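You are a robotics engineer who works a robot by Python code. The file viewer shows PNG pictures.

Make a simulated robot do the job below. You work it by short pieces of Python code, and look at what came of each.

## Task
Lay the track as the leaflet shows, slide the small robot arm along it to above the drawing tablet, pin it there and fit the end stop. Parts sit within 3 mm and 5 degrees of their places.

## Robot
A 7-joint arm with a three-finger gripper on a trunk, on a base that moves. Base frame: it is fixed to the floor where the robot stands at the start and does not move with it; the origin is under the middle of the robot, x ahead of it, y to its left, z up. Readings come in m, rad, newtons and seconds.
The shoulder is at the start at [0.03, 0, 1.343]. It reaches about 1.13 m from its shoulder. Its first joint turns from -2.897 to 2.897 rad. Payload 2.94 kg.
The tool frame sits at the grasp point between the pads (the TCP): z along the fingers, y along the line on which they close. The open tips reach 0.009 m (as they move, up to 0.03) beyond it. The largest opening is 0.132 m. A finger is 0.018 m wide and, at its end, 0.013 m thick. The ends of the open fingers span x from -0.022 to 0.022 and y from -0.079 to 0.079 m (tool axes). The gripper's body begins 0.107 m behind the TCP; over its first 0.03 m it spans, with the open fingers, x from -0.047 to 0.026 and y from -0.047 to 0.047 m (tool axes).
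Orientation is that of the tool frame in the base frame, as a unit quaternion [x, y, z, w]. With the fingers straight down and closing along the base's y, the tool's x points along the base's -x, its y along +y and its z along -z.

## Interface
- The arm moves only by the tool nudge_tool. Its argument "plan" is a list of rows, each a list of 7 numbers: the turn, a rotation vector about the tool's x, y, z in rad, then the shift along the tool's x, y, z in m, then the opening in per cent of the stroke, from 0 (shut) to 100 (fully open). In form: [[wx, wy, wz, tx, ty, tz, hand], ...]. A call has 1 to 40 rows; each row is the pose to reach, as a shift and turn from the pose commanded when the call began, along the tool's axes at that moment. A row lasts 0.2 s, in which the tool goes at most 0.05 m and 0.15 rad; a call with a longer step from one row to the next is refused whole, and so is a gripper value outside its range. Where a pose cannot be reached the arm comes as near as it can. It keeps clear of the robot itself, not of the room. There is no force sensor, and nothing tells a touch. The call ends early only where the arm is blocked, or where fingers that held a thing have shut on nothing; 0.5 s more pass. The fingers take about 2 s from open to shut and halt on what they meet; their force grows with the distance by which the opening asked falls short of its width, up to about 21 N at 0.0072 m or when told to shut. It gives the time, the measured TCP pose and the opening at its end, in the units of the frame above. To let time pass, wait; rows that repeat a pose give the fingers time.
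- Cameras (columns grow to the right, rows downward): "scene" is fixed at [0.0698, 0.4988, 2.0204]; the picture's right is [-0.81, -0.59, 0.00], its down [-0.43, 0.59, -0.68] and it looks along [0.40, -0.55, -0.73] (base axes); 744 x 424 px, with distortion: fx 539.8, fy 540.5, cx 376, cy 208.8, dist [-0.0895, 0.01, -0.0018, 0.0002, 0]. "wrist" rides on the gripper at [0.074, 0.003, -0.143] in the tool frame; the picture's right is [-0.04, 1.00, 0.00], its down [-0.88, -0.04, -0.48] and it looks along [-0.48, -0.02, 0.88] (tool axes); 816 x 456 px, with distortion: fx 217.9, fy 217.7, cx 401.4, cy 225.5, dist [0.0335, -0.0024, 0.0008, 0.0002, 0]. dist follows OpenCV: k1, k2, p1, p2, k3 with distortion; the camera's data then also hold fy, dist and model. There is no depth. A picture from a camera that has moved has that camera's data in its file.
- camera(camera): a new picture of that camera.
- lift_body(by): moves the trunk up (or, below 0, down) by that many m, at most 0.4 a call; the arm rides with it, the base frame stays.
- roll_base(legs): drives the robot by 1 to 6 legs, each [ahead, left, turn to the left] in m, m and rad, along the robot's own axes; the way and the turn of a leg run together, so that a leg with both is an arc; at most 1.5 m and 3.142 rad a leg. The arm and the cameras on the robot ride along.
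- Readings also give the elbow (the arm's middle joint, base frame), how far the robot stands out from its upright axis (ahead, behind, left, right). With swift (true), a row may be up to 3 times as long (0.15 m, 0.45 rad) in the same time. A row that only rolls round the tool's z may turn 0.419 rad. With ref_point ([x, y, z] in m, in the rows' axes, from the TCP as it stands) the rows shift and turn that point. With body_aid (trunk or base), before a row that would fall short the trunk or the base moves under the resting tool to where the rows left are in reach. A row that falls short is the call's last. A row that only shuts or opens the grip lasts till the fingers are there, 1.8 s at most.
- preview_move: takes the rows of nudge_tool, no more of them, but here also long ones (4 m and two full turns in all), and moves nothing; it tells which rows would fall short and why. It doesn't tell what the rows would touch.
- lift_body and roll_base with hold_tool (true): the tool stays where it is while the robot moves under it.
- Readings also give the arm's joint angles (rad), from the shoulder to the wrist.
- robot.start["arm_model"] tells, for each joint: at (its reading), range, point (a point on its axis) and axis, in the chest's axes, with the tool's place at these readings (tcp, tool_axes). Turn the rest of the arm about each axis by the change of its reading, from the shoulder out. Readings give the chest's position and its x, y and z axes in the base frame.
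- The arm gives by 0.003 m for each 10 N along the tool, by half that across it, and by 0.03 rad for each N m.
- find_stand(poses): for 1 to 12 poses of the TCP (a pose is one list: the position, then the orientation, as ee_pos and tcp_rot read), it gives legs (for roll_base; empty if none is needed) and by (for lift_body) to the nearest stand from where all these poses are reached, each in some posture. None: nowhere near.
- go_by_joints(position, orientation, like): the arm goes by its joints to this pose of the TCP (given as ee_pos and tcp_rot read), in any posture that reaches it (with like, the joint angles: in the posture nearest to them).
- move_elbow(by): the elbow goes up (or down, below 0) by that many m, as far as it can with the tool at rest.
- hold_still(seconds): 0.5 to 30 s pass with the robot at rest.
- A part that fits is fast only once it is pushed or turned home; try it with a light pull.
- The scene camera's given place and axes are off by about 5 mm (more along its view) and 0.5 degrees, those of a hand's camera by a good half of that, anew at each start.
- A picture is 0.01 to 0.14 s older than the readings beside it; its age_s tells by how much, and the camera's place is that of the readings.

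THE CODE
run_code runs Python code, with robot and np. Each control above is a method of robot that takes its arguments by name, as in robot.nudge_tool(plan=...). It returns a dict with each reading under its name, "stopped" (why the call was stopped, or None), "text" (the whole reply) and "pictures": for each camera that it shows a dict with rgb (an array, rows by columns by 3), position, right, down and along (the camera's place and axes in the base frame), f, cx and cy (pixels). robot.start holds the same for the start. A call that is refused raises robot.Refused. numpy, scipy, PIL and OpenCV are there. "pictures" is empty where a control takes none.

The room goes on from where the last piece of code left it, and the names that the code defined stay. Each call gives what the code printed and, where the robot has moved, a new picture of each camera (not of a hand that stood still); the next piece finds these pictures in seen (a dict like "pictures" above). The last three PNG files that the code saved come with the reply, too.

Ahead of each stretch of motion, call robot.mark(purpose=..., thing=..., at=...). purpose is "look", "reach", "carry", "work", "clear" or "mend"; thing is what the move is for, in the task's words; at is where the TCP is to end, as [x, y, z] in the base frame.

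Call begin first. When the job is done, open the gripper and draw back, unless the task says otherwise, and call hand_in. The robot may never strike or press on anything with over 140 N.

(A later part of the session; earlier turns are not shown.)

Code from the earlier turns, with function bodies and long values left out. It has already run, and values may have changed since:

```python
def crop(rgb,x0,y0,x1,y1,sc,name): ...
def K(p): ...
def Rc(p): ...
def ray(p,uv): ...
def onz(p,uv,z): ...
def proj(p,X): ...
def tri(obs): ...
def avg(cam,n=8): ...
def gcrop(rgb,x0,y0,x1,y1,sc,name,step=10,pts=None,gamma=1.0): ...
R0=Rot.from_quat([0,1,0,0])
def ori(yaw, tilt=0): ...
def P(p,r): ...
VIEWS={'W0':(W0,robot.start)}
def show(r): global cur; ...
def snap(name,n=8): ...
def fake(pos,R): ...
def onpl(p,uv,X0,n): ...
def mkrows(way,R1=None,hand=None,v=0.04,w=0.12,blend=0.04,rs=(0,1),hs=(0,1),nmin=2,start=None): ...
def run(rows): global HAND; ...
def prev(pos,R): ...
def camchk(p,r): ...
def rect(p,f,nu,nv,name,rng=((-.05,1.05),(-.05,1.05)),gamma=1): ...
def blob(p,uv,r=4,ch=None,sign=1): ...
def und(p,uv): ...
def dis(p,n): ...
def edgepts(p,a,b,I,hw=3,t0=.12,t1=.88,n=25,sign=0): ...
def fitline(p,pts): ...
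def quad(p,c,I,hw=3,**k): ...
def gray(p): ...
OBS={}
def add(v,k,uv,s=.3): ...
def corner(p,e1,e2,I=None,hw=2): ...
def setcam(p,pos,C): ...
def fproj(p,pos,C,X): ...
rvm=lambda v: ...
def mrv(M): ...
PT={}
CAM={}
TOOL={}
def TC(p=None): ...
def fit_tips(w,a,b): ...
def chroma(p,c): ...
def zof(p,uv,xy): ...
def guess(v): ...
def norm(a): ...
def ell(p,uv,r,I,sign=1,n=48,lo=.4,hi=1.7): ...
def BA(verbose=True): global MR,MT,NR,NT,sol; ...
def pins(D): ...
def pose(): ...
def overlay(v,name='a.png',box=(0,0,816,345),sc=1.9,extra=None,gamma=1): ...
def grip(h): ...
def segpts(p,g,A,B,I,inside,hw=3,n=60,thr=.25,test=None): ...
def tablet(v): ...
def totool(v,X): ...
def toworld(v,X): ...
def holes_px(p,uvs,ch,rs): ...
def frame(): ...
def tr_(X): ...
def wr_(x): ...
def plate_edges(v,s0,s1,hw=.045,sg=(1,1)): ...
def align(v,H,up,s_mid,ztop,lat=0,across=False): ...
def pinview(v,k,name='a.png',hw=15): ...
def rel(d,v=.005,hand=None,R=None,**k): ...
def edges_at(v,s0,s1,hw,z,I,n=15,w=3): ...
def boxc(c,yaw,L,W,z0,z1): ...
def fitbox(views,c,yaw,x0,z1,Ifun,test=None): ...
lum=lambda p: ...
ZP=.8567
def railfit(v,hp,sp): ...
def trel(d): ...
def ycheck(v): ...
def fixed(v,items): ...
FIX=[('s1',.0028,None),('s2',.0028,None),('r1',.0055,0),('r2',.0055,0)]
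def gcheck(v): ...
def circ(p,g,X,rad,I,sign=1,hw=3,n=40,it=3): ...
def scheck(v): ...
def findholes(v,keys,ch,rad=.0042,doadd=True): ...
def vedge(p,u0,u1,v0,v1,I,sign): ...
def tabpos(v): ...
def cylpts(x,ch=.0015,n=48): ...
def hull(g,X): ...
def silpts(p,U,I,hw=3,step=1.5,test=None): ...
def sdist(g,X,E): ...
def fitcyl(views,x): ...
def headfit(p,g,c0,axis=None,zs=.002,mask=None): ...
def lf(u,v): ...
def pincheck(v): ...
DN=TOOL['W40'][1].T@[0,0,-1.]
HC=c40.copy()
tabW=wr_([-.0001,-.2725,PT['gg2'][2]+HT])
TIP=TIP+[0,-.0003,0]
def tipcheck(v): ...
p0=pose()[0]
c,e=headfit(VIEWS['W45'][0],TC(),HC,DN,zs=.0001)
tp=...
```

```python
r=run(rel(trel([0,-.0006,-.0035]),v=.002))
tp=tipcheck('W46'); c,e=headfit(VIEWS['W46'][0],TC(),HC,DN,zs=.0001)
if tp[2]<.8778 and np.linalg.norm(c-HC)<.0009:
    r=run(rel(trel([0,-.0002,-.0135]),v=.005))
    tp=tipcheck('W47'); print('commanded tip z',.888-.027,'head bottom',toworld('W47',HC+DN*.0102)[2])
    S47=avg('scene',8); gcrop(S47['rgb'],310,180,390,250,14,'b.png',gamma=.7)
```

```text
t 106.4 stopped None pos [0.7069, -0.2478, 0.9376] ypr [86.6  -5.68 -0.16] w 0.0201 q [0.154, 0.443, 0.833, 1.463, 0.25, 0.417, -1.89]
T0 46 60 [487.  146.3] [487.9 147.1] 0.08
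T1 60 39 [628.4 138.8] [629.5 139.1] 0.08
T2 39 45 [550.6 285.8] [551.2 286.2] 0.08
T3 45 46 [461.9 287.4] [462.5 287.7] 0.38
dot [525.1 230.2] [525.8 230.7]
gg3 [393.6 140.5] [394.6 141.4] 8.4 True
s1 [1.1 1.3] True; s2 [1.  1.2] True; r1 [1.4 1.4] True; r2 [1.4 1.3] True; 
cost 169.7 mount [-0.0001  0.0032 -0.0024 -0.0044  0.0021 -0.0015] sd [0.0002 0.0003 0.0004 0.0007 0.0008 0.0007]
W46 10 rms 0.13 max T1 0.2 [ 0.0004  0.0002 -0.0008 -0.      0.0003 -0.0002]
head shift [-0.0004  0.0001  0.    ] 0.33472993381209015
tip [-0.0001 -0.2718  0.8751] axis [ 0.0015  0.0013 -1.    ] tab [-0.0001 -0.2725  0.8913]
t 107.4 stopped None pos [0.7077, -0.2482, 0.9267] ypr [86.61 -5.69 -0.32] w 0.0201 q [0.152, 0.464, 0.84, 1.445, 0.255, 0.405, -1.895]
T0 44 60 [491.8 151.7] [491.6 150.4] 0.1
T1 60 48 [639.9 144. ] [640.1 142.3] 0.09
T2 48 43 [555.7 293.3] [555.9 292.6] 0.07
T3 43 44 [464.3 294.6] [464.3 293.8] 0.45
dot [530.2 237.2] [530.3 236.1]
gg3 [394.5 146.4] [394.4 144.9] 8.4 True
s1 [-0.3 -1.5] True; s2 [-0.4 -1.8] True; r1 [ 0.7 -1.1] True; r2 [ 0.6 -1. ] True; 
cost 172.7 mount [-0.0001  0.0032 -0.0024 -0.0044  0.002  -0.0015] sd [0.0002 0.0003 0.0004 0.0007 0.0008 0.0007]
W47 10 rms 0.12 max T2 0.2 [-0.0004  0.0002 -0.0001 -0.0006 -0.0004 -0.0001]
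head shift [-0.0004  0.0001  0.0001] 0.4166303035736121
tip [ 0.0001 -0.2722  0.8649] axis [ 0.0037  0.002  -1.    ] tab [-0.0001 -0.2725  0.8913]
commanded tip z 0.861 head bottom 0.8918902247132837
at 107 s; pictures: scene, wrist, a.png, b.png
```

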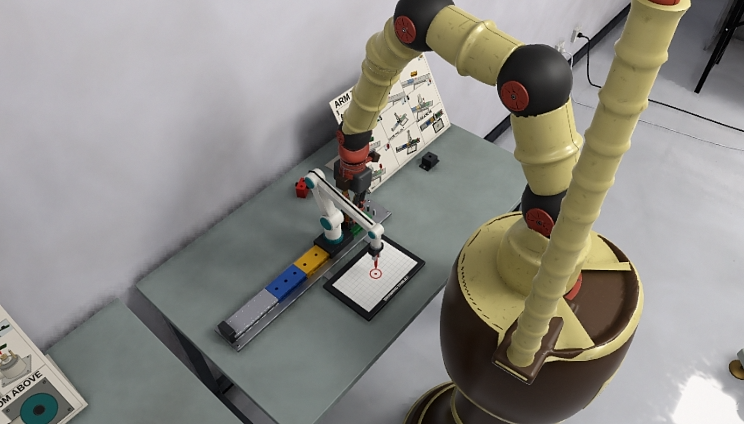

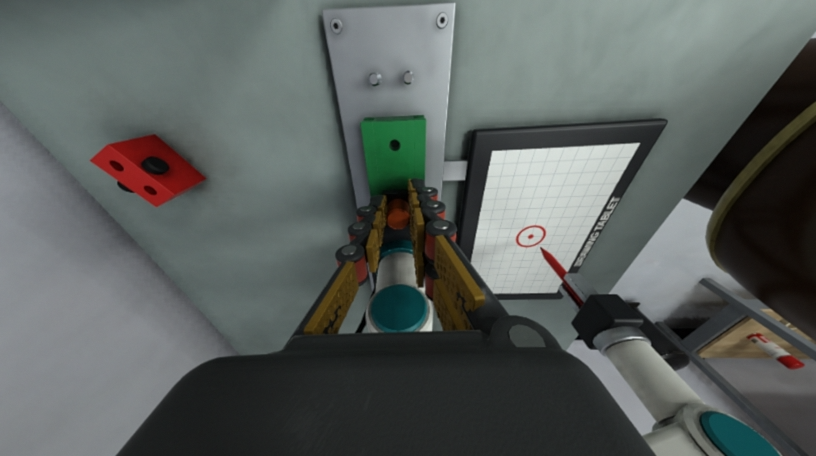

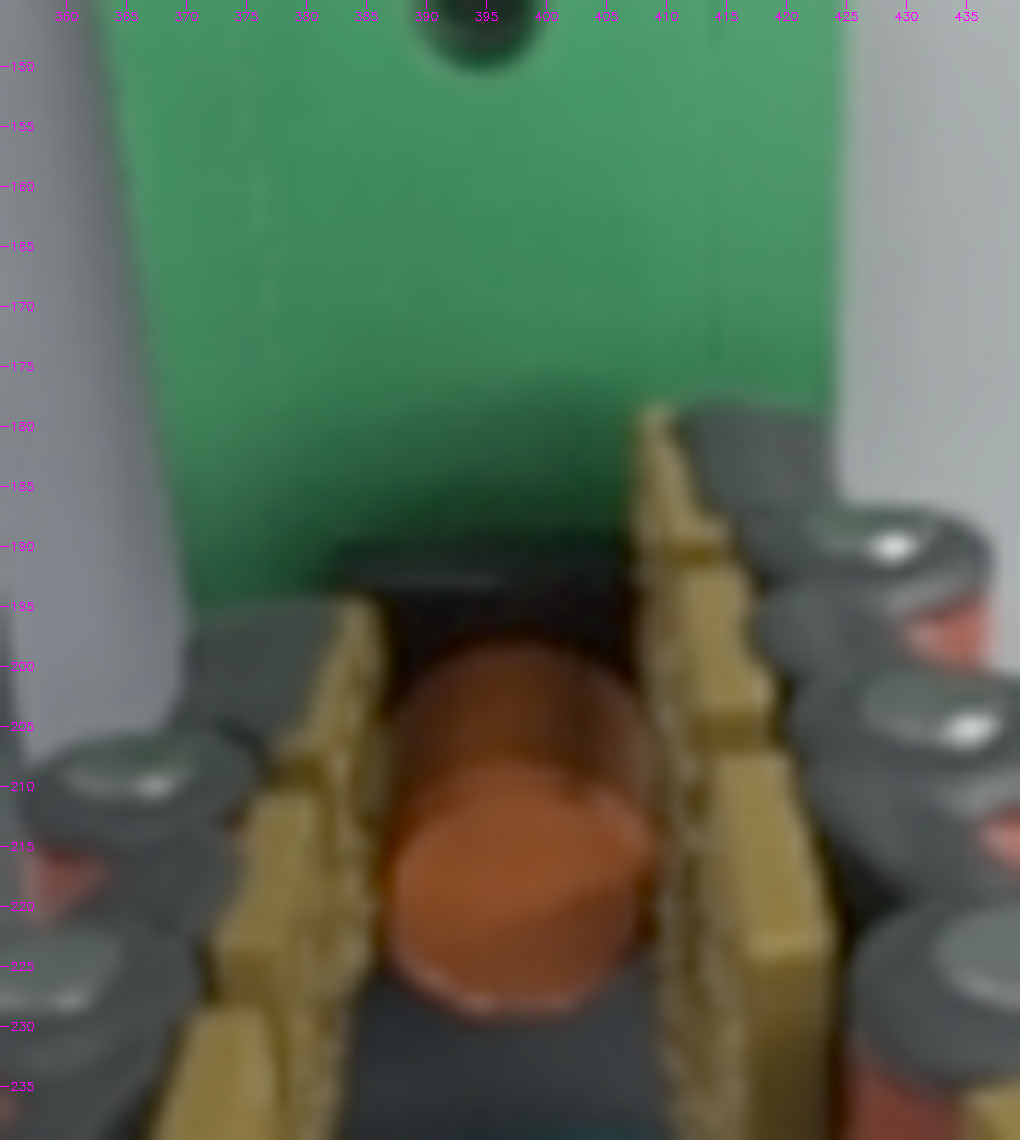

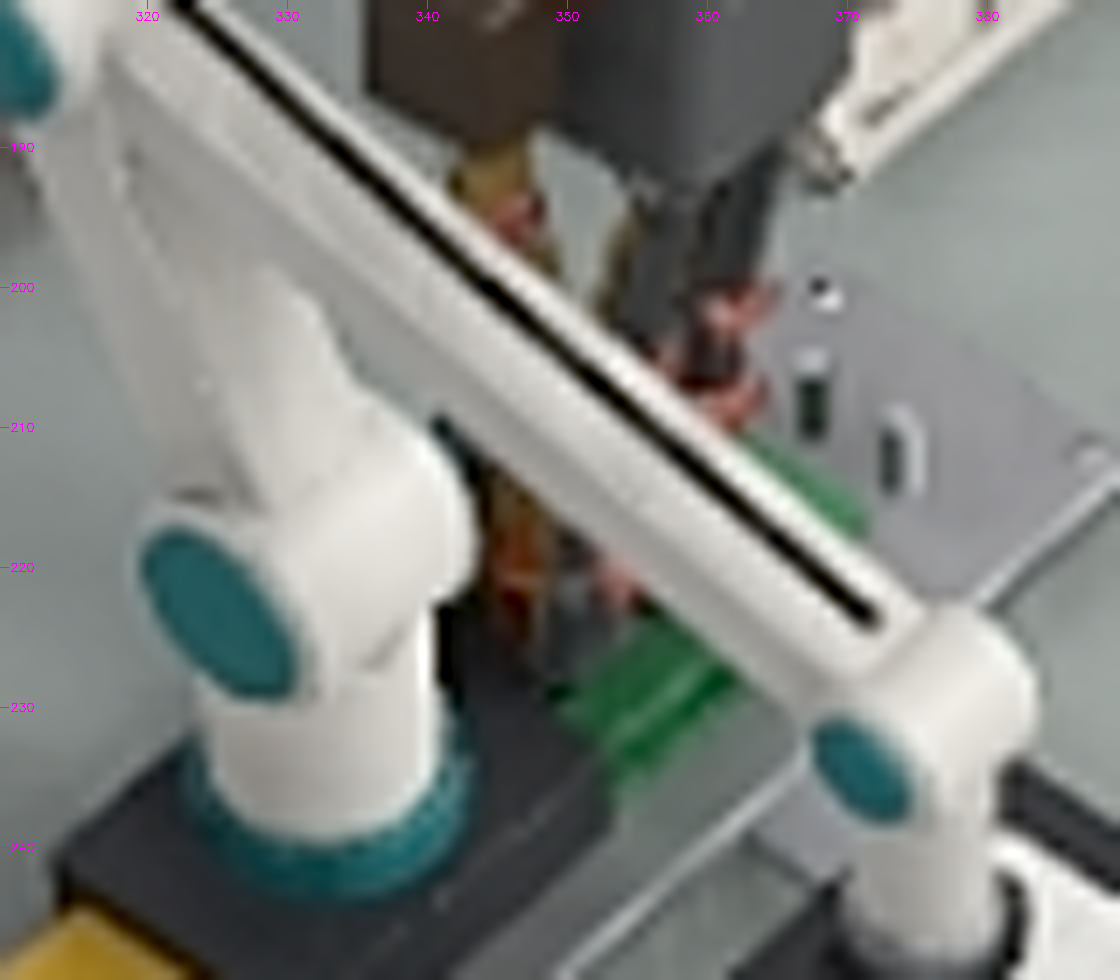

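```python
p0,Ra=pose()
robot.mark(purpose='work',thing='pin',at=[float(a) for a in p0])
r=run(rel([0,0,-.002],v=.003)); tp=tipcheck('W48')
robot.mark(purpose='clear',thing='pin',at=[float(a) for a in p0+trel([0,-.035,.045])])
d=pose()[1].inv().apply([0,0,.0048])
r=run([[0,0,0,*map(float,d/2),9.3],[0,0,0,*map(float,d),9.3],[0,0,0,*map(float,d),30.]])
W49=snap('W49'); tablet('W49'); findholes('W49',['gg3'],1); fixed('W49',FIX); BA(False)
c,e=headfit(W49,CAM['W49'],tabW+[0,0,.0102],zs=.0001); print('pin head',tr_(c),e)
cR=(PT['r1']+PT['r2'])/2; d=PT['r2']-PT['r1']; yawR=np.degrees(np.arctan2(d[1],d[0]))-90; print(cR,yawR)
p0=pose()[0]
rows=mkrows([p0+trel([0,-.04,.046]),(cR[0],cR[1],.968),(cR[0],cR[1],.926)],ori(yawR),hand=50,blend=[.025,.03],rs=(.25,.85),hs=(.2,.8),v=.035)
pv=robot.preview_move(plan=rows)['text']; print(pv)
if pv.startswith('every') and abs(tr_(c)[1]+.2724)<.0015:
    robot.mark(purpose='reach',thing='end stop',at=[float(cR[0]),float(cR[1]),0.898])
    r=run(rows)
    W50=snap('W50'); tablet('W50'); findholes('W50',['r1','r2'],0); findholes('W50',['gg3'],1); S50=avg('scene',8)
    gcrop(S50['rgb'],290,150,410,290,9,'b.png',gamma=.7)
```

```text
t 108.2 stopped None pos [0.7082, -0.2482, 0.9237] ypr [86.75 -5.75  0.08] w 0.0201 q [0.154, 0.475, 0.838, 1.436, 0.258, 0.41, -1.901]
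T0 44 60 [492.  149.9] [492.5 151.2] 0.08
T1 60 43 [641.4 141.6] [642.2 142.9] 0.08
T2 43 44 [556.1 292.4] [556.3 293.6] 0.08
T3 44 44 [464.3 294.2] [464.7 294.5] 0.42
dot [530.6 236.2] [531.  237.2]
gg3 [393.6 144.5] [394.4 146. ] 8.4 True
s1 [1.1 1.9] True; s2 [0.8 1.9] True; r1 [1.8 1.1] True; r2 [1.5 1.1] True; 
cost 178.0 mount [-0.0001  0.0032 -0.0024 -0.0044  0.002  -0.0015] sd [0.0002 0.0003 0.0004 0.0007 0.0008 0.0007]
W48 10 rms 0.19 max T3 0.37 [-0.0006  0.0002  0.0003  0.0025  0.      0.0024]
head shift [-0.0018  0.      0.    ] 0.37700028995304535
tip [ 0.0001 -0.2722  0.8623] axis [-0.0003  0.003  -1.    ] tab [-0.0001 -0.2725  0.8913]
t 109.3 stopped None pos [0.7072, -0.2484, 0.9249] ypr [86.61 -5.36 -0.33] w 0.0397 q [0.15, 0.464, 0.843, 1.449, 0.251, 0.394, -1.888]
T0 30 60 [491.6 150.8] [492.1 151.1] 0.11
T1 60 49 [641.8 142.9] [642.8 142.9] 0.09
T2 49 34 [556.7 294.2] [557.4 294.7] 0.09
T3 34 30 [464.3 295.3] [465.3 295.4] 0.82
dot [530.7 237.4] [531.4 237.7]
gg3 [393.2 145.2] [393.9 145.6] 8.5 True
s1 [0.6 0.3] True; s2 [0.7 0.2] True; r1 [0.2 0.6] True; r2 [0.3 0.8] True; 
cost 181.6 mount [-0.0001  0.0032 -0.0024 -0.0044  0.002  -0.0015] sd [0.0002 0.0003 0.0004 0.0007 0.0008 0.0007]
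W49 10 rms 0.19 max T3 0.49 [-0.0003  0.0008 -0.0005  0.0018 -0.0006  0.0003]
pin head [-0.0004 -0.2717  0.9014] 0.2083522736120358
[ 0.9214 -0.2845  0.8866] 23.479793244643957
every row is in reach
t 113.6 stopped None pos [0.9218, -0.2853, 0.9268] ypr [23.32  0.22  0.05] w 0.0651 q [0.126, 0.97, 0.469, 0.897, 0.0, 0.803, -0.529]
r1 [386.2 200. ] [386.2 200. ] 8.1 True
r2 [412.7 199. ] [412.5 199. ] 8.2 True
at 114 s; pictures: scene, wrist, a.png, b.png
```

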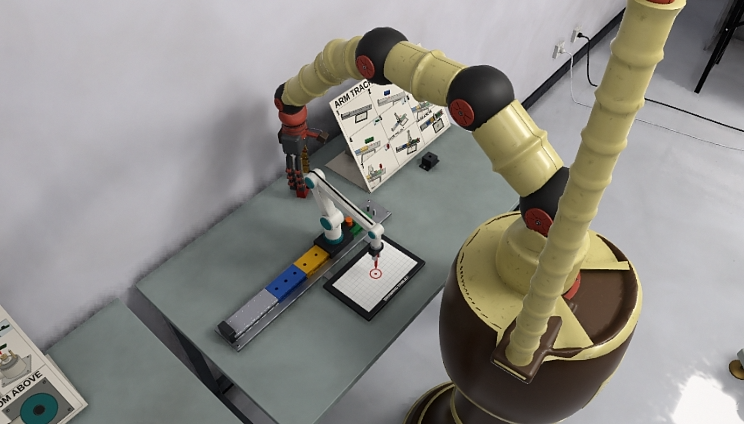

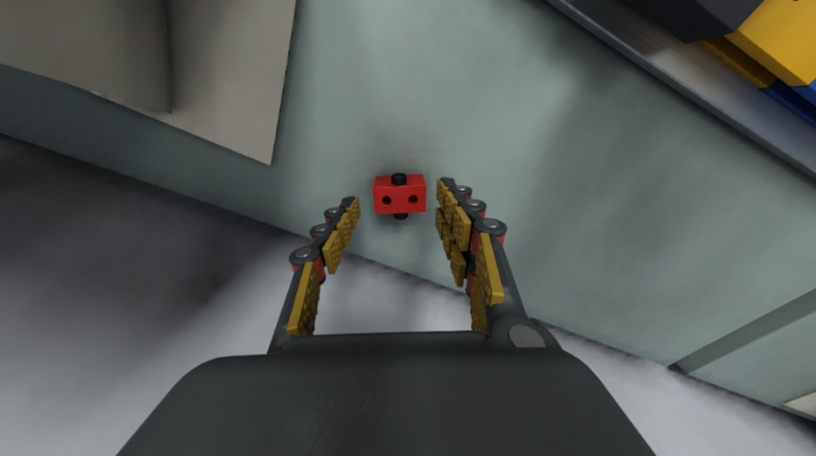

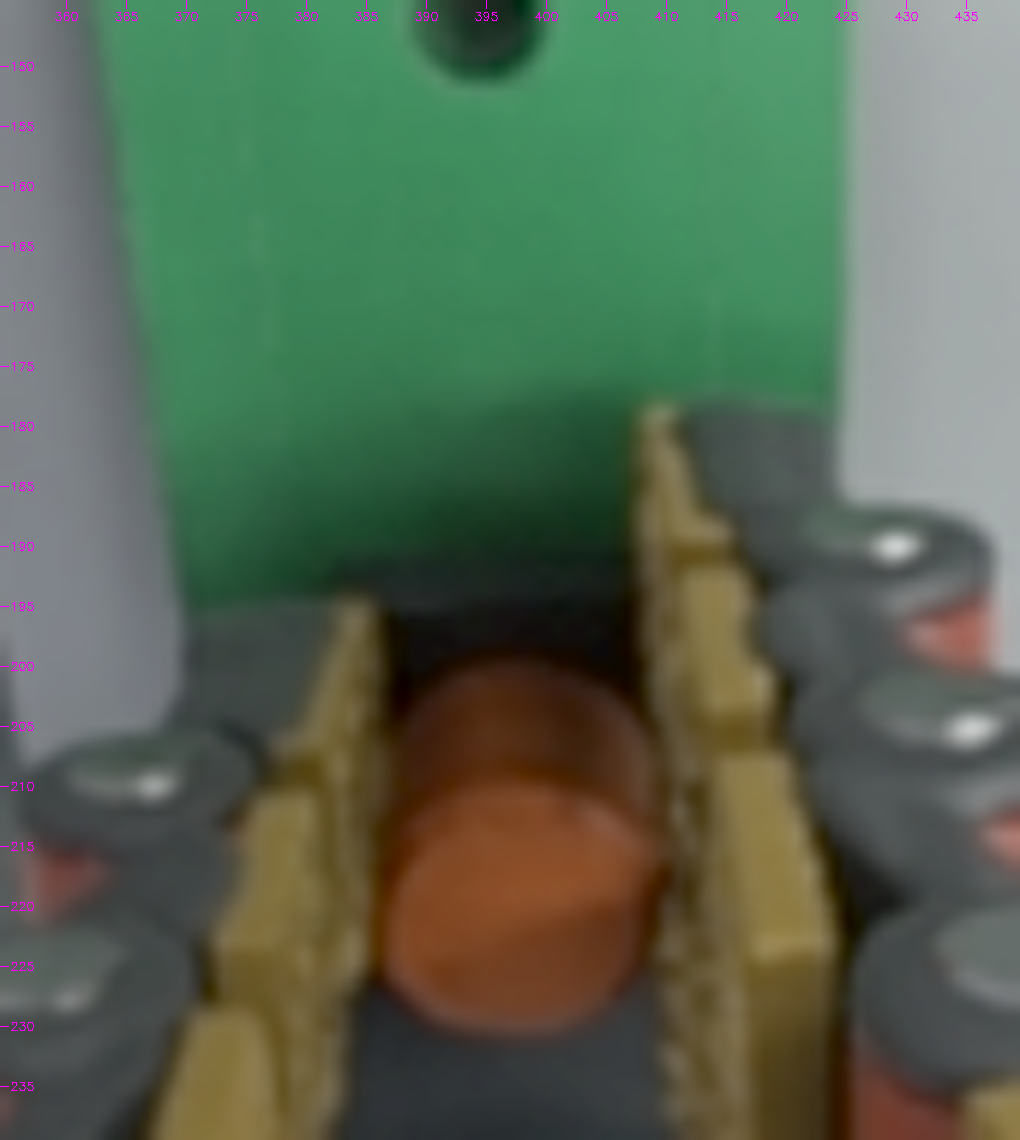

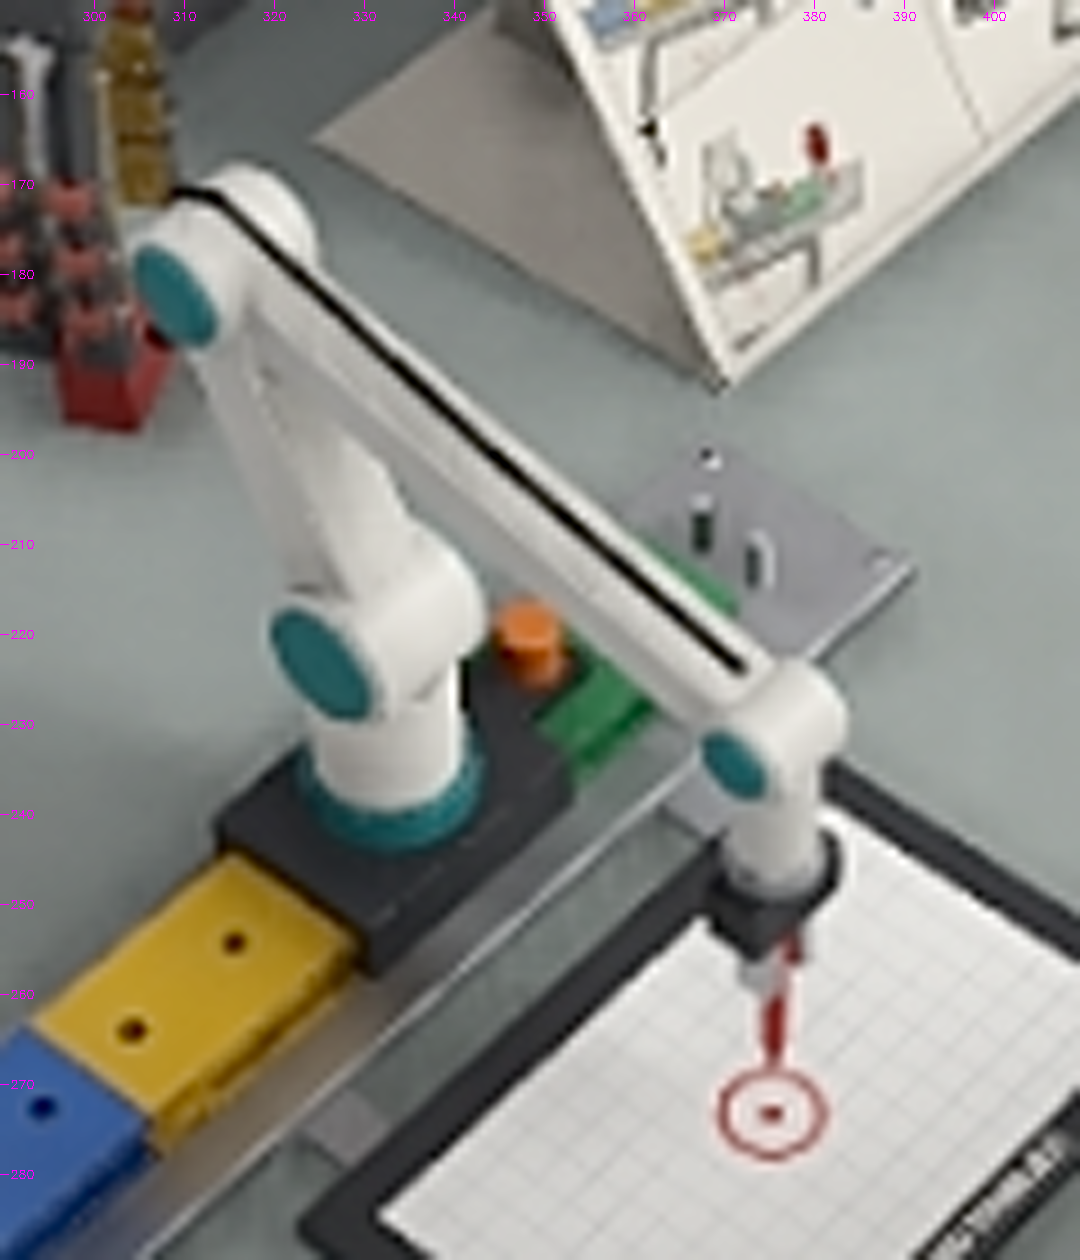

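```python
BA(False)
cR=(PT['r1']+PT['r2'])/2; d=PT['r2']-PT['r1']; yawR=np.degrees(np.arctan2(d[1],d[0]))-90
rows=mkrows([(cR[0],cR[1],cR[2]+.010)],ori(yawR),v=.012); rows.append(rows[-1][:6]+[27.])
r=run(rows)
W51=snap('W51'); hpR=findholes('W51',['r1','r2'],0)
for k in ('r1','r2'): OBS['W51',k]=(OBS['W51',k][0],1.2)
BA(False)
hpR=np.array([hpR['r1'],hpR['r2']]); Xw=onz(CAM['W51'],hpR,cR[2]); HR=totool('W51',Xw); UPR=TOOL['W51'][1].T@[0,0,1.]; print(HR,UPR,np.linalg.norm(HR[0]-HR[1]))
def circpts(v,ks,rad): return np.vstack([proj(CAM[v],[PT[k]+[rad*np.cos(a),rad*np.sin(a),0] for a in np.arange(0,6.28,.785)]) for k in ks])
print(tr_([PT['E1'],PT['E2'],PT['s1'],PT['s2'],PT['gg3'],PT['P6']]))
gcrop(W49['rgb'],360,62,424,96,20,'a.png',5,pts=circpts('W49',['E1','E2'],.0029))
gcrop(VIEWS['W29'][0]['rgb'],355,45,423,82,20,'b.png',5,pts=circpts('W29',['E1','E2'],.0029))
gcrop(W51['rgb'],340,160,460,250,10,'c.png',5,pts=hpR,gamma=.7)
```

```text
cost 183.5 mount [-0.0002  0.0032 -0.0023 -0.0044  0.0021 -0.0015] sd [0.0002 0.0002 0.0004 0.0007 0.0008 0.0007]
W50 2 rms 0.09 max r1 0.12 [ 0.0005 -0.0007 -0.0004  0.0002  0.0002 -0.0009]
t 115.6 stopped None pos [0.9217, -0.2847, 0.896] ypr [23.32 -0.16  0.2 ] w 0.0479 q [0.126, 1.025, 0.469, 0.867, 0.007, 0.775, -0.532]
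r1 [382.8 213.1] [381.8 213.7] 8.5 True
r2 [413.3 211.8] [412.2 212.3] 8.4 True
cost 185.6 mount [-0.0001  0.0032 -0.0023 -0.0044  0.002  -0.0015] sd [0.0002 0.0002 0.0004 0.0007 0.0007 0.0007]
W51 2 rms 0.42 max r2 0.47 [ 0.0004 -0.      0.0006 -0.0006  0.0012  0.0002]
[[ 0.0006 -0.0118  0.01  ]
 [ 0.0007  0.0121  0.0101]] [-0.0016  0.0041 -1.    ] 0.023871340435884944
[[ 0.012  -0.3676  0.8787]
 [-0.012  -0.3676  0.8787]
 [ 0.0361 -0.3975  0.8614]
 [-0.0358 -0.3976  0.8614]
 [-0.0001 -0.324   0.8825]
 [-0.     -0.3238  0.8736]]
at 116 s; pictures: scene, wrist, a.png, b.png, c.png
```

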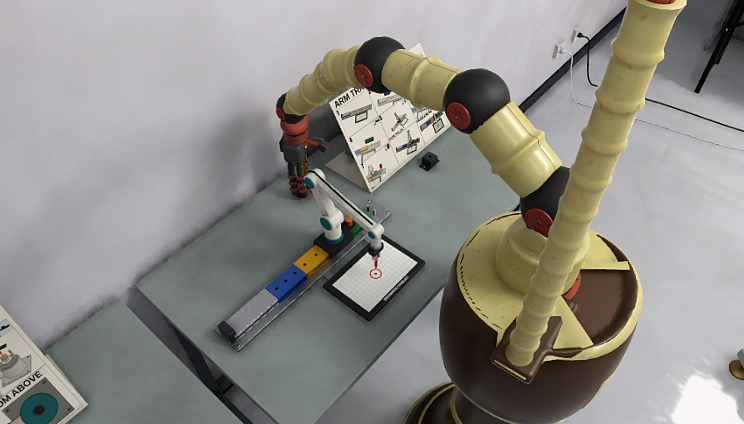

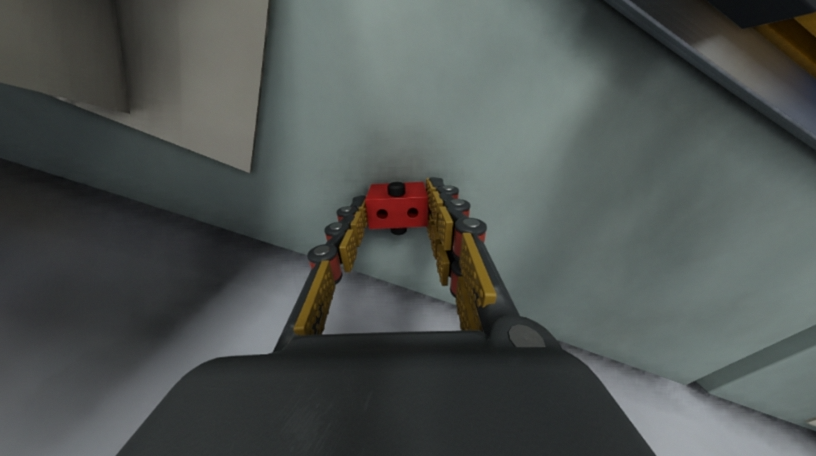

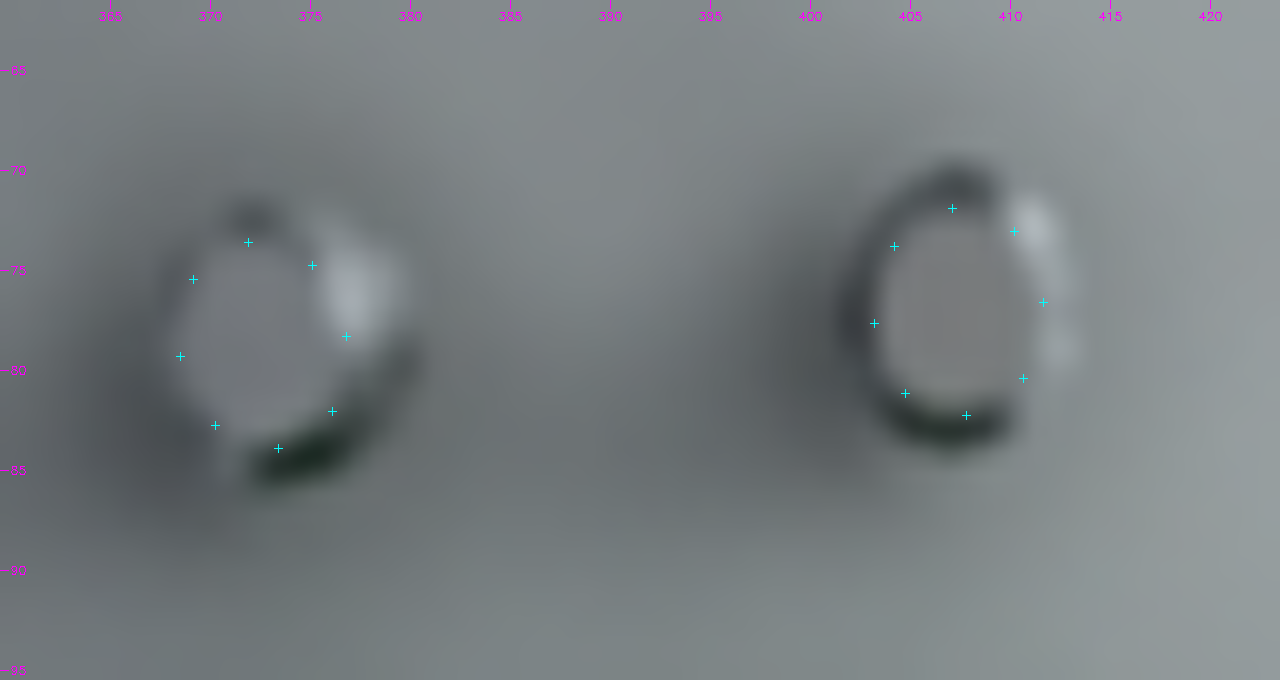

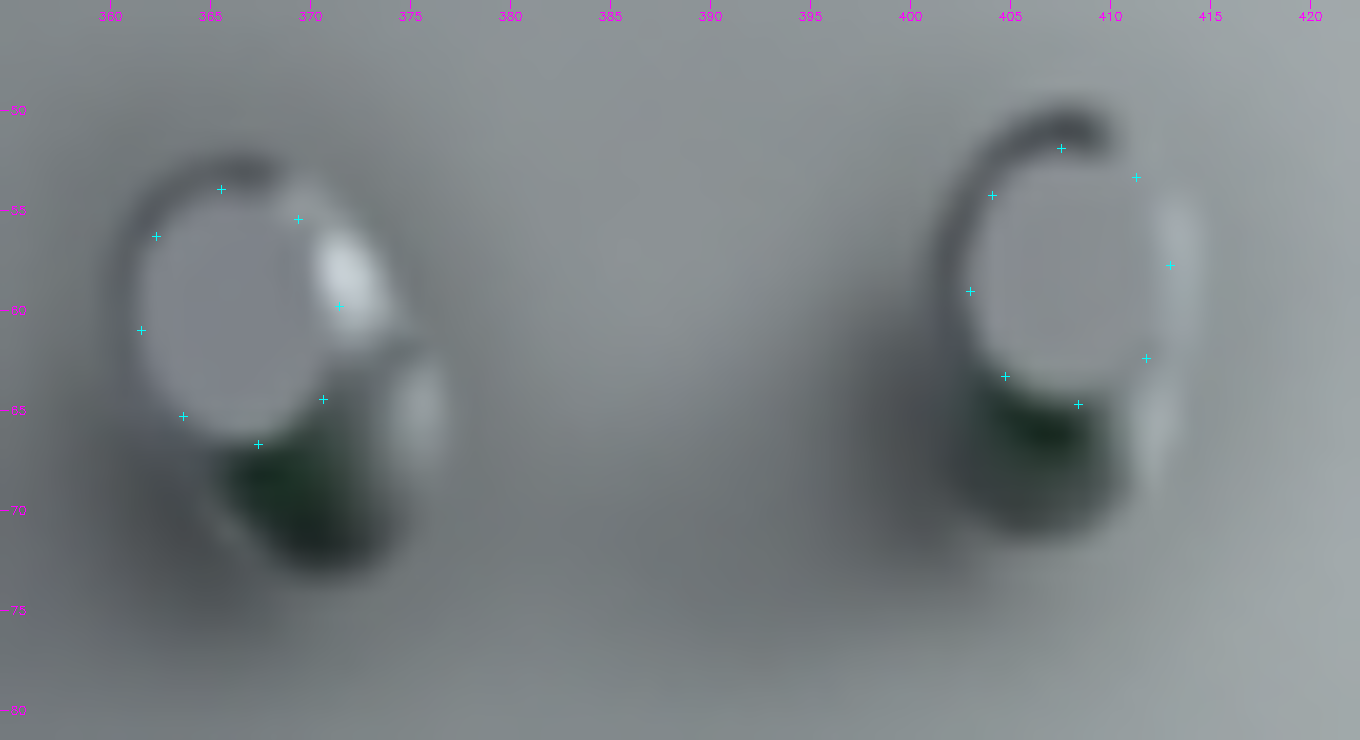

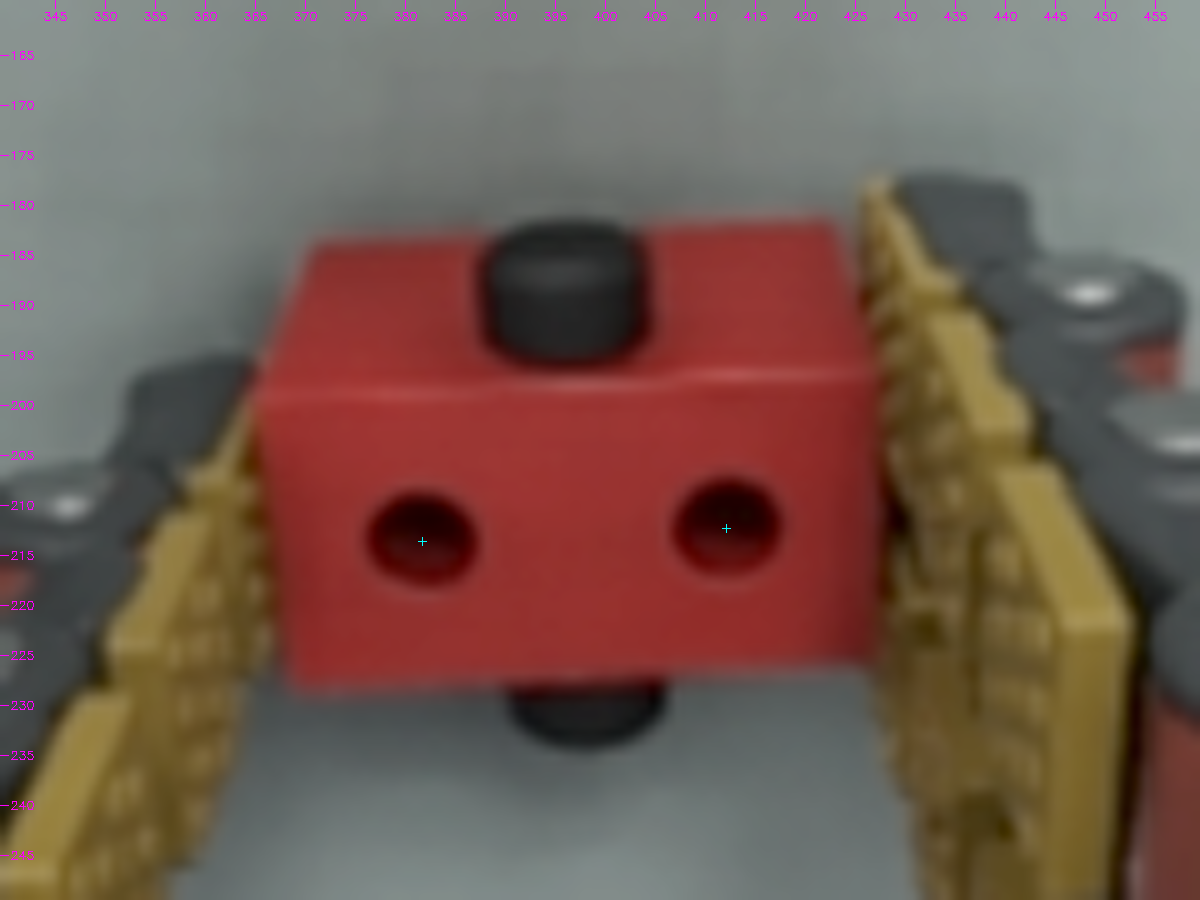

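```python
sE=tr_((PT['E1']+PT['E2'])/2)[1]; zE=PT['E1'][2]
t,R=align('W51',HR,UPR,sE,zE+.038+.007,across=True); print(t,(R*R0.inv()).as_euler('ZYX',degrees=True))
p0=pose()[0]
rows=mkrows([(p0[0],p0[1],.955),(t[0],t[1],.958),t],R,blend=[.03,.02],rs=(.15,.88),v=.03)
pv=robot.preview_move(plan=rows)['text']; print(pv)
def echeck(v):
    W=snap(v); tablet(v); findholes(v,['gg3'],1); fixed(v,FIX[:2]); BA(False)
    Xw=toworld(v,HR); hp=np.array([circ(W,CAM[v],X,.0042,W['rgb'][...,0].astype(float))[0] for X in Xw]); print('in-hand px',(hp-hpR).ravel())
    B=tr_(toworld(v,HR-UPR*.038)); print('bottom holes',B,'pins',sE,zE,'up',TOOL[v][1]@UPR); return B
if pv.startswith('every') and abs((R*R0.inv()).as_euler('ZYX',degrees=True)[0]-86.5)<2:
    robot.mark(purpose='carry',thing='end stop',at=[float(t[0]),float(t[1]),0.907])
    r=run(rows); B=echeck('W52')
    gcrop(VIEWS['W52'][0]['rgb'],320,120,480,300,6,'a.png',gamma=.7)
```

```text
[ 0.7028 -0.3333  0.9337] [86.1862 -0.0908  0.2335]
every row is in reach
t 119.9 stopped None pos [0.7013, -0.3336, 0.9339] ypr [86.19  0.01  0.16] w 0.0479 q [0.262, 0.489, 0.78, 1.464, 0.002, 0.41, -1.763]
T1 55 41 [587.7 226.4] [589.3 226.1] 0.08
dot [512.8 292.9] [514.1 292.8]
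gg3 [397.8 234.1] [399.1 232.1] 11.3 False
s1 [ 1.6 -0.3] True; s2 [ 1.5 -0.3] True; 
cost 190.3 mount [-0.0001  0.0032 -0.0024 -0.0043  0.0019 -0.0014] sd [0.0002 0.0002 0.0004 0.0007 0.0007 0.0007]
W52 4 rms 0.12 max T1 0.16 [ 0.0006  0.0006 -0.0006 -0.0012 -0.0009  0.0007]
in-hand px [0.1502 0.0398 0.1308 0.1729]
bottom holes [[ 0.011  -0.3674  0.8853]
 [-0.0128 -0.3674  0.8853]] pins -0.3676371719376276 0.8786788916598227 up [0.     0.0007 1.    ]
at 120 s; pictures: scene, wrist, a.png
```

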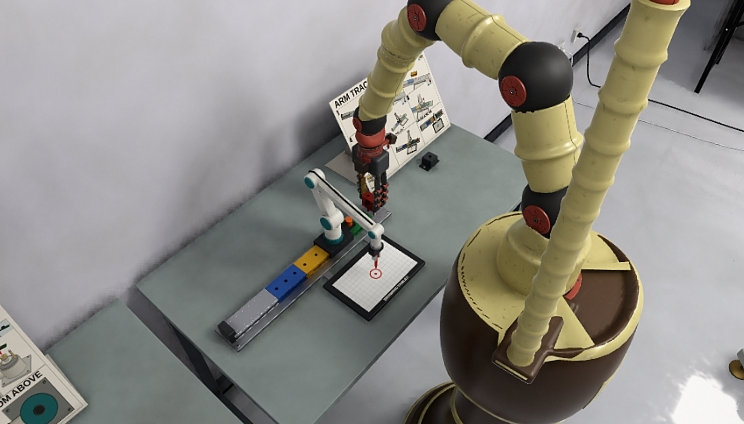

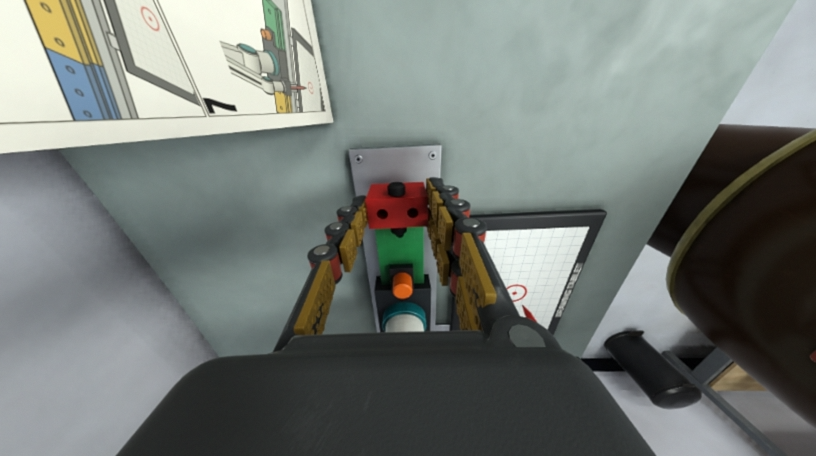

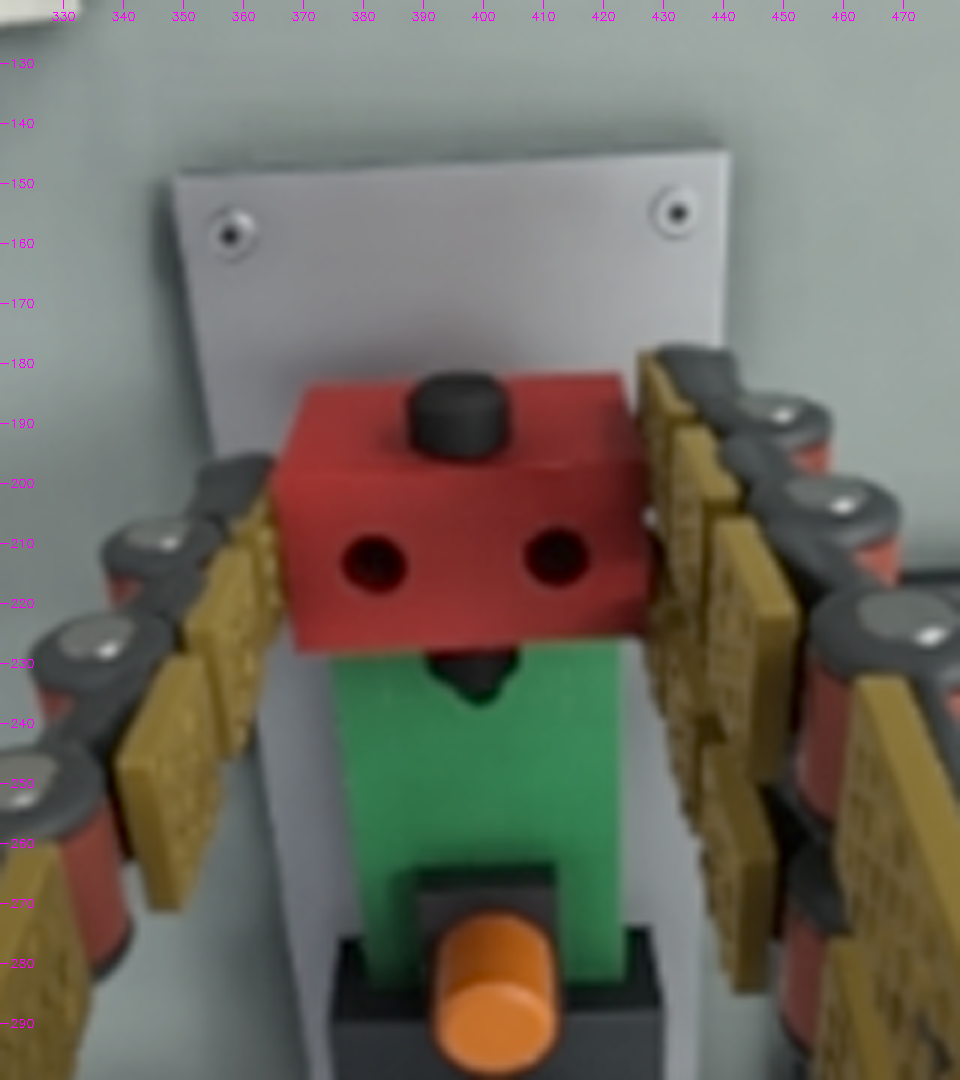

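```python
p0=pose()[0]
robot.mark(purpose='work',thing='end stop',at=[float(a) for a in p0+trel([.0009,-.0003,-.027])])
r=run(mkrows([p0+trel([.0008,-.0004,-.003]),p0+trel([.0008,-.0004,-.0115])],v=.003,blend=.001))
B=echeck('W53'); print('expected bottom',.8853-.0115)
if B[:,2].mean()<.8762:
    r=run(rel([0,0,-.0205],v=.005))
    B=echeck('W54'); print('commanded bottom',.8853-.032,'plate',ZP+PT['dot'][2]-.8587+.0003)
    gcrop(VIEWS['W54'][0]['rgb'],320,140,480,320,6,'a.png',gamma=.7)
```

```text
t 121.6 stopped None pos [0.703, -0.3328, 0.923] ypr [86.19  0.09  0.24] w 0.0479 q [0.262, 0.511, 0.785, 1.45, 0.0, 0.394, -1.761]
T1 58 49 [598.1 231.8] [598.1 231.5] 0.07
dot [518.6 299.6] [518.7 299.6]
gg3 [400.1 239.9] [399.8 239.9] 8.1 True
s1 [-0.4 -0.1] True; s2 [-0.5 -0.2] True; 
cost 193.5 mount [-0.0002  0.0032 -0.0024 -0.0043  0.002  -0.0014] sd [0.0002 0.0002 0.0004 0.0007 0.0007 0.0007]
W53 5 rms 0.12 max s2 0.17 [-0.0002 -0.0004 -0.0011 -0.0013 -0.0011 -0.0001]
in-hand px [0.1519 0.0461 0.1071 0.1639]
bottom holes [[ 0.0119 -0.3676  0.8739]
 [-0.012  -0.3676  0.8739]] pins -0.3676371719376276 0.8786788916598227 up [0.0015 0.002  1.    ]
expected bottom 0.8738
t 123.2 stopped None pos [0.7014, -0.3338, 0.9078] ypr [86.19  0.02  0.49] w 0.0479 q [0.26, 0.55, 0.787, 1.422, 0.0, 0.386, -1.759]
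T1 60 41 [611.1 238.7] [610.3 238.8] 0.07
dot [525.1 308.8] [524.7 308.9]
gg3 [400.5 247.8] [400.2 248.3] 8.1 True
s1 [-0.5  0.7] True; s2 [-0.5  0.7] True; 
cost 199.4 mount [-0.0001  0.0032 -0.0024 -0.0041  0.0021 -0.0013] sd [0.0002 0.0002 0.0004 0.0007 0.0007 0.0007]
W54 5 rms 0.08 max T1 0.14 [ 0.0016  0.0006 -0.0008  0.0023  0.0006  0.0001]
in-hand px [0.2446 0.0618 0.1923 0.1888]
bottom holes [[ 0.0121 -0.3676  0.859 ]
 [-0.0118 -0.3676  0.8591]] pins -0.3676371719376276 0.8786788916598227 up [0.0022 0.0023 1.    ]
commanded bottom 0.8533 plate 0.8583868297934032
at 123 s; pictures: scene, wrist, a.png
```

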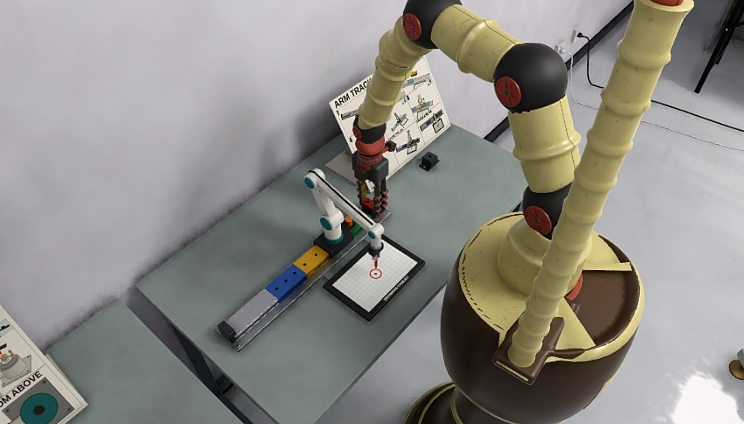

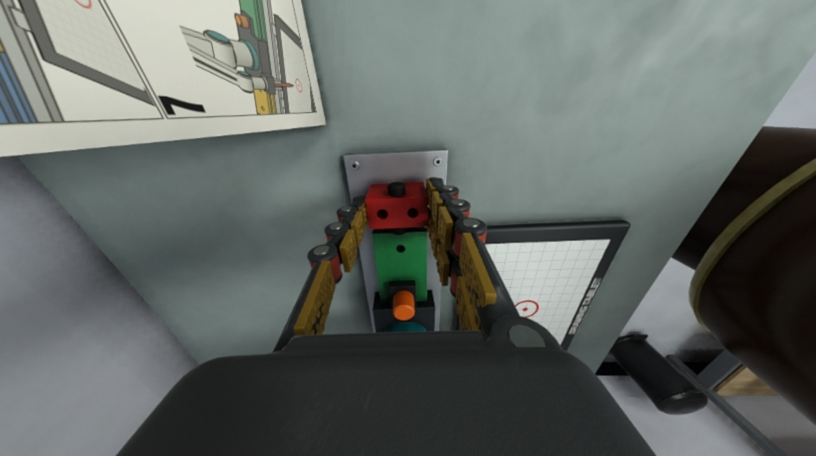

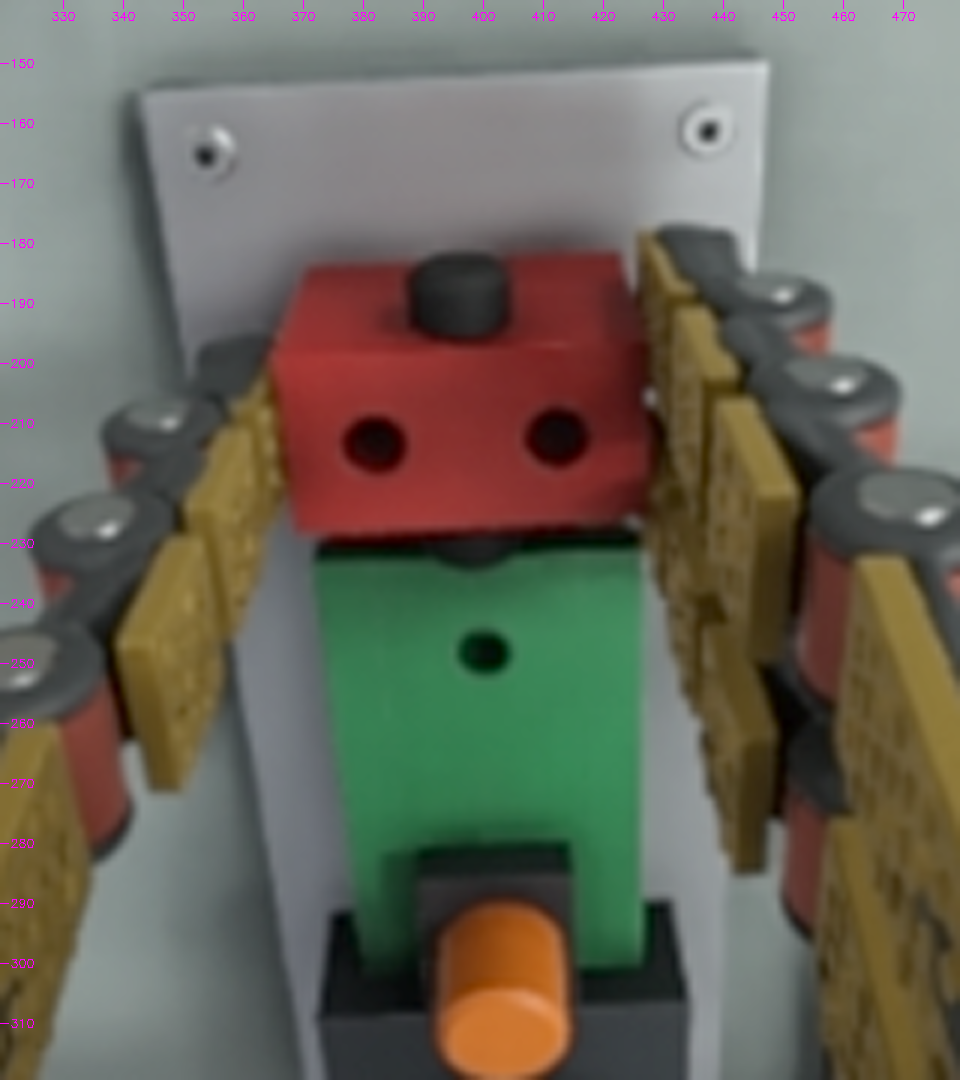

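```python
def stopfit(v):
    W=VIEWS[v][0]; hp=np.array([circ(W,CAM[v],onz(CAM[v],u,.897),.0042,W['rgb'][...,0].astype(float),hw=4)[0] for u in hpR])
    return [tr_(onpl(CAM[v],u,wr_([0,sE,0]),frame()[1][:,1])) for u in hp]
print(stopfit('W54'))
r=run(rel([0,0,-.002],v=.003)); B=echeck('W55'); print(stopfit('W55'))
defl=B[:,2].mean()-(.8853-.034); print('deflection',defl)
p0=pose()[0]
robot.mark(purpose='work',thing='end stop',at=[float(a) for a in p0+[0,0,.0015]])
r=run(rel([0,0,defl+.0015],v=.004)); B2=echeck('W56'); print(stopfit('W56'),'rise',B2[:,2].mean()-B[:,2].mean())
```

```text
[array([ 0.012 , -0.3676,  0.8974]), array([-0.0118, -0.3676,  0.8977])]
t 124.0 stopped None pos [0.7039, -0.3329, 0.9049] ypr [86.19  0.09  0.4 ] w 0.0479 q [0.258, 0.555, 0.787, 1.419, -0.005, 0.384, -1.754]
T1 60 46 [612.3 240.3] [612.6 239.5] 0.08
dot [525.6 310.8] [526.  310.1]
gg3 [399.7 250. ] [400.5 249.3] 8.1 True
s1 [ 1.  -0.4] True; s2 [ 0.6 -0.4] True; 
cost 201.3 mount [-0.0001  0.0032 -0.0024 -0.0042  0.0021 -0.0013] sd [0.0002 0.0002 0.0004 0.0007 0.0007 0.0007]
W55 5 rms 0.07 max T1 0.11 [-0.0005  0.0002 -0.0002 -0.0003 -0.0004  0.0001]
in-hand px [0.0305 0.7341 0.3244 0.7709]
bottom holes [[ 0.0124 -0.3672  0.8566]
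 [-0.0115 -0.3672  0.8567]] pins -0.3676371719376276 0.8786788916598227 up [0.0034 0.0026 1.    ]
[array([ 0.0123, -0.3676,  0.8972]), array([-0.0114, -0.3676,  0.8974])]
deflection 0.005347049297598772
t 125.1 stopped None pos [0.7036, -0.3333, 0.9067] ypr [86.19  0.09  0.4 ] w 0.0474 q [0.262, 0.541, 0.791, 1.433, 0.0, 0.377, -1.761]
T1 60 46 [611.6 239.7] [610.6 238.8] 0.08
dot [525.6 309.9] [524.6 309. ]
gg3 [400.6 249.2] [399.6 248.2] 8.1 True
s1 [-0.9 -1.1] True; s2 [-1. -1.] True; 
cost 204.4 mount [-0.0002  0.0032 -0.0025 -0.0042  0.0021 -0.0014] sd [0.0002 0.0002 0.0004 0.0007 0.0007 0.0007]
W56 5 rms 0.15 max gg3 0.25 [-0.0008  0.0005 -0.0001  0.0008 -0.0004 -0.    ]
in-hand px [-0.0225  0.7364  0.3077  0.7648]
bottom holes [[ 0.0118 -0.3673  0.8585]
 [-0.012  -0.3673  0.8586]] pins -0.3676371719376276 0.8786788916598227 up [0.0023 0.0027 1.    ]
[array([ 0.0118, -0.3676,  0.8989]), array([-0.0121, -0.3676,  0.899 ])] rise 0.0019031078879752084
at 125 s; pictures: scene, wrist
```

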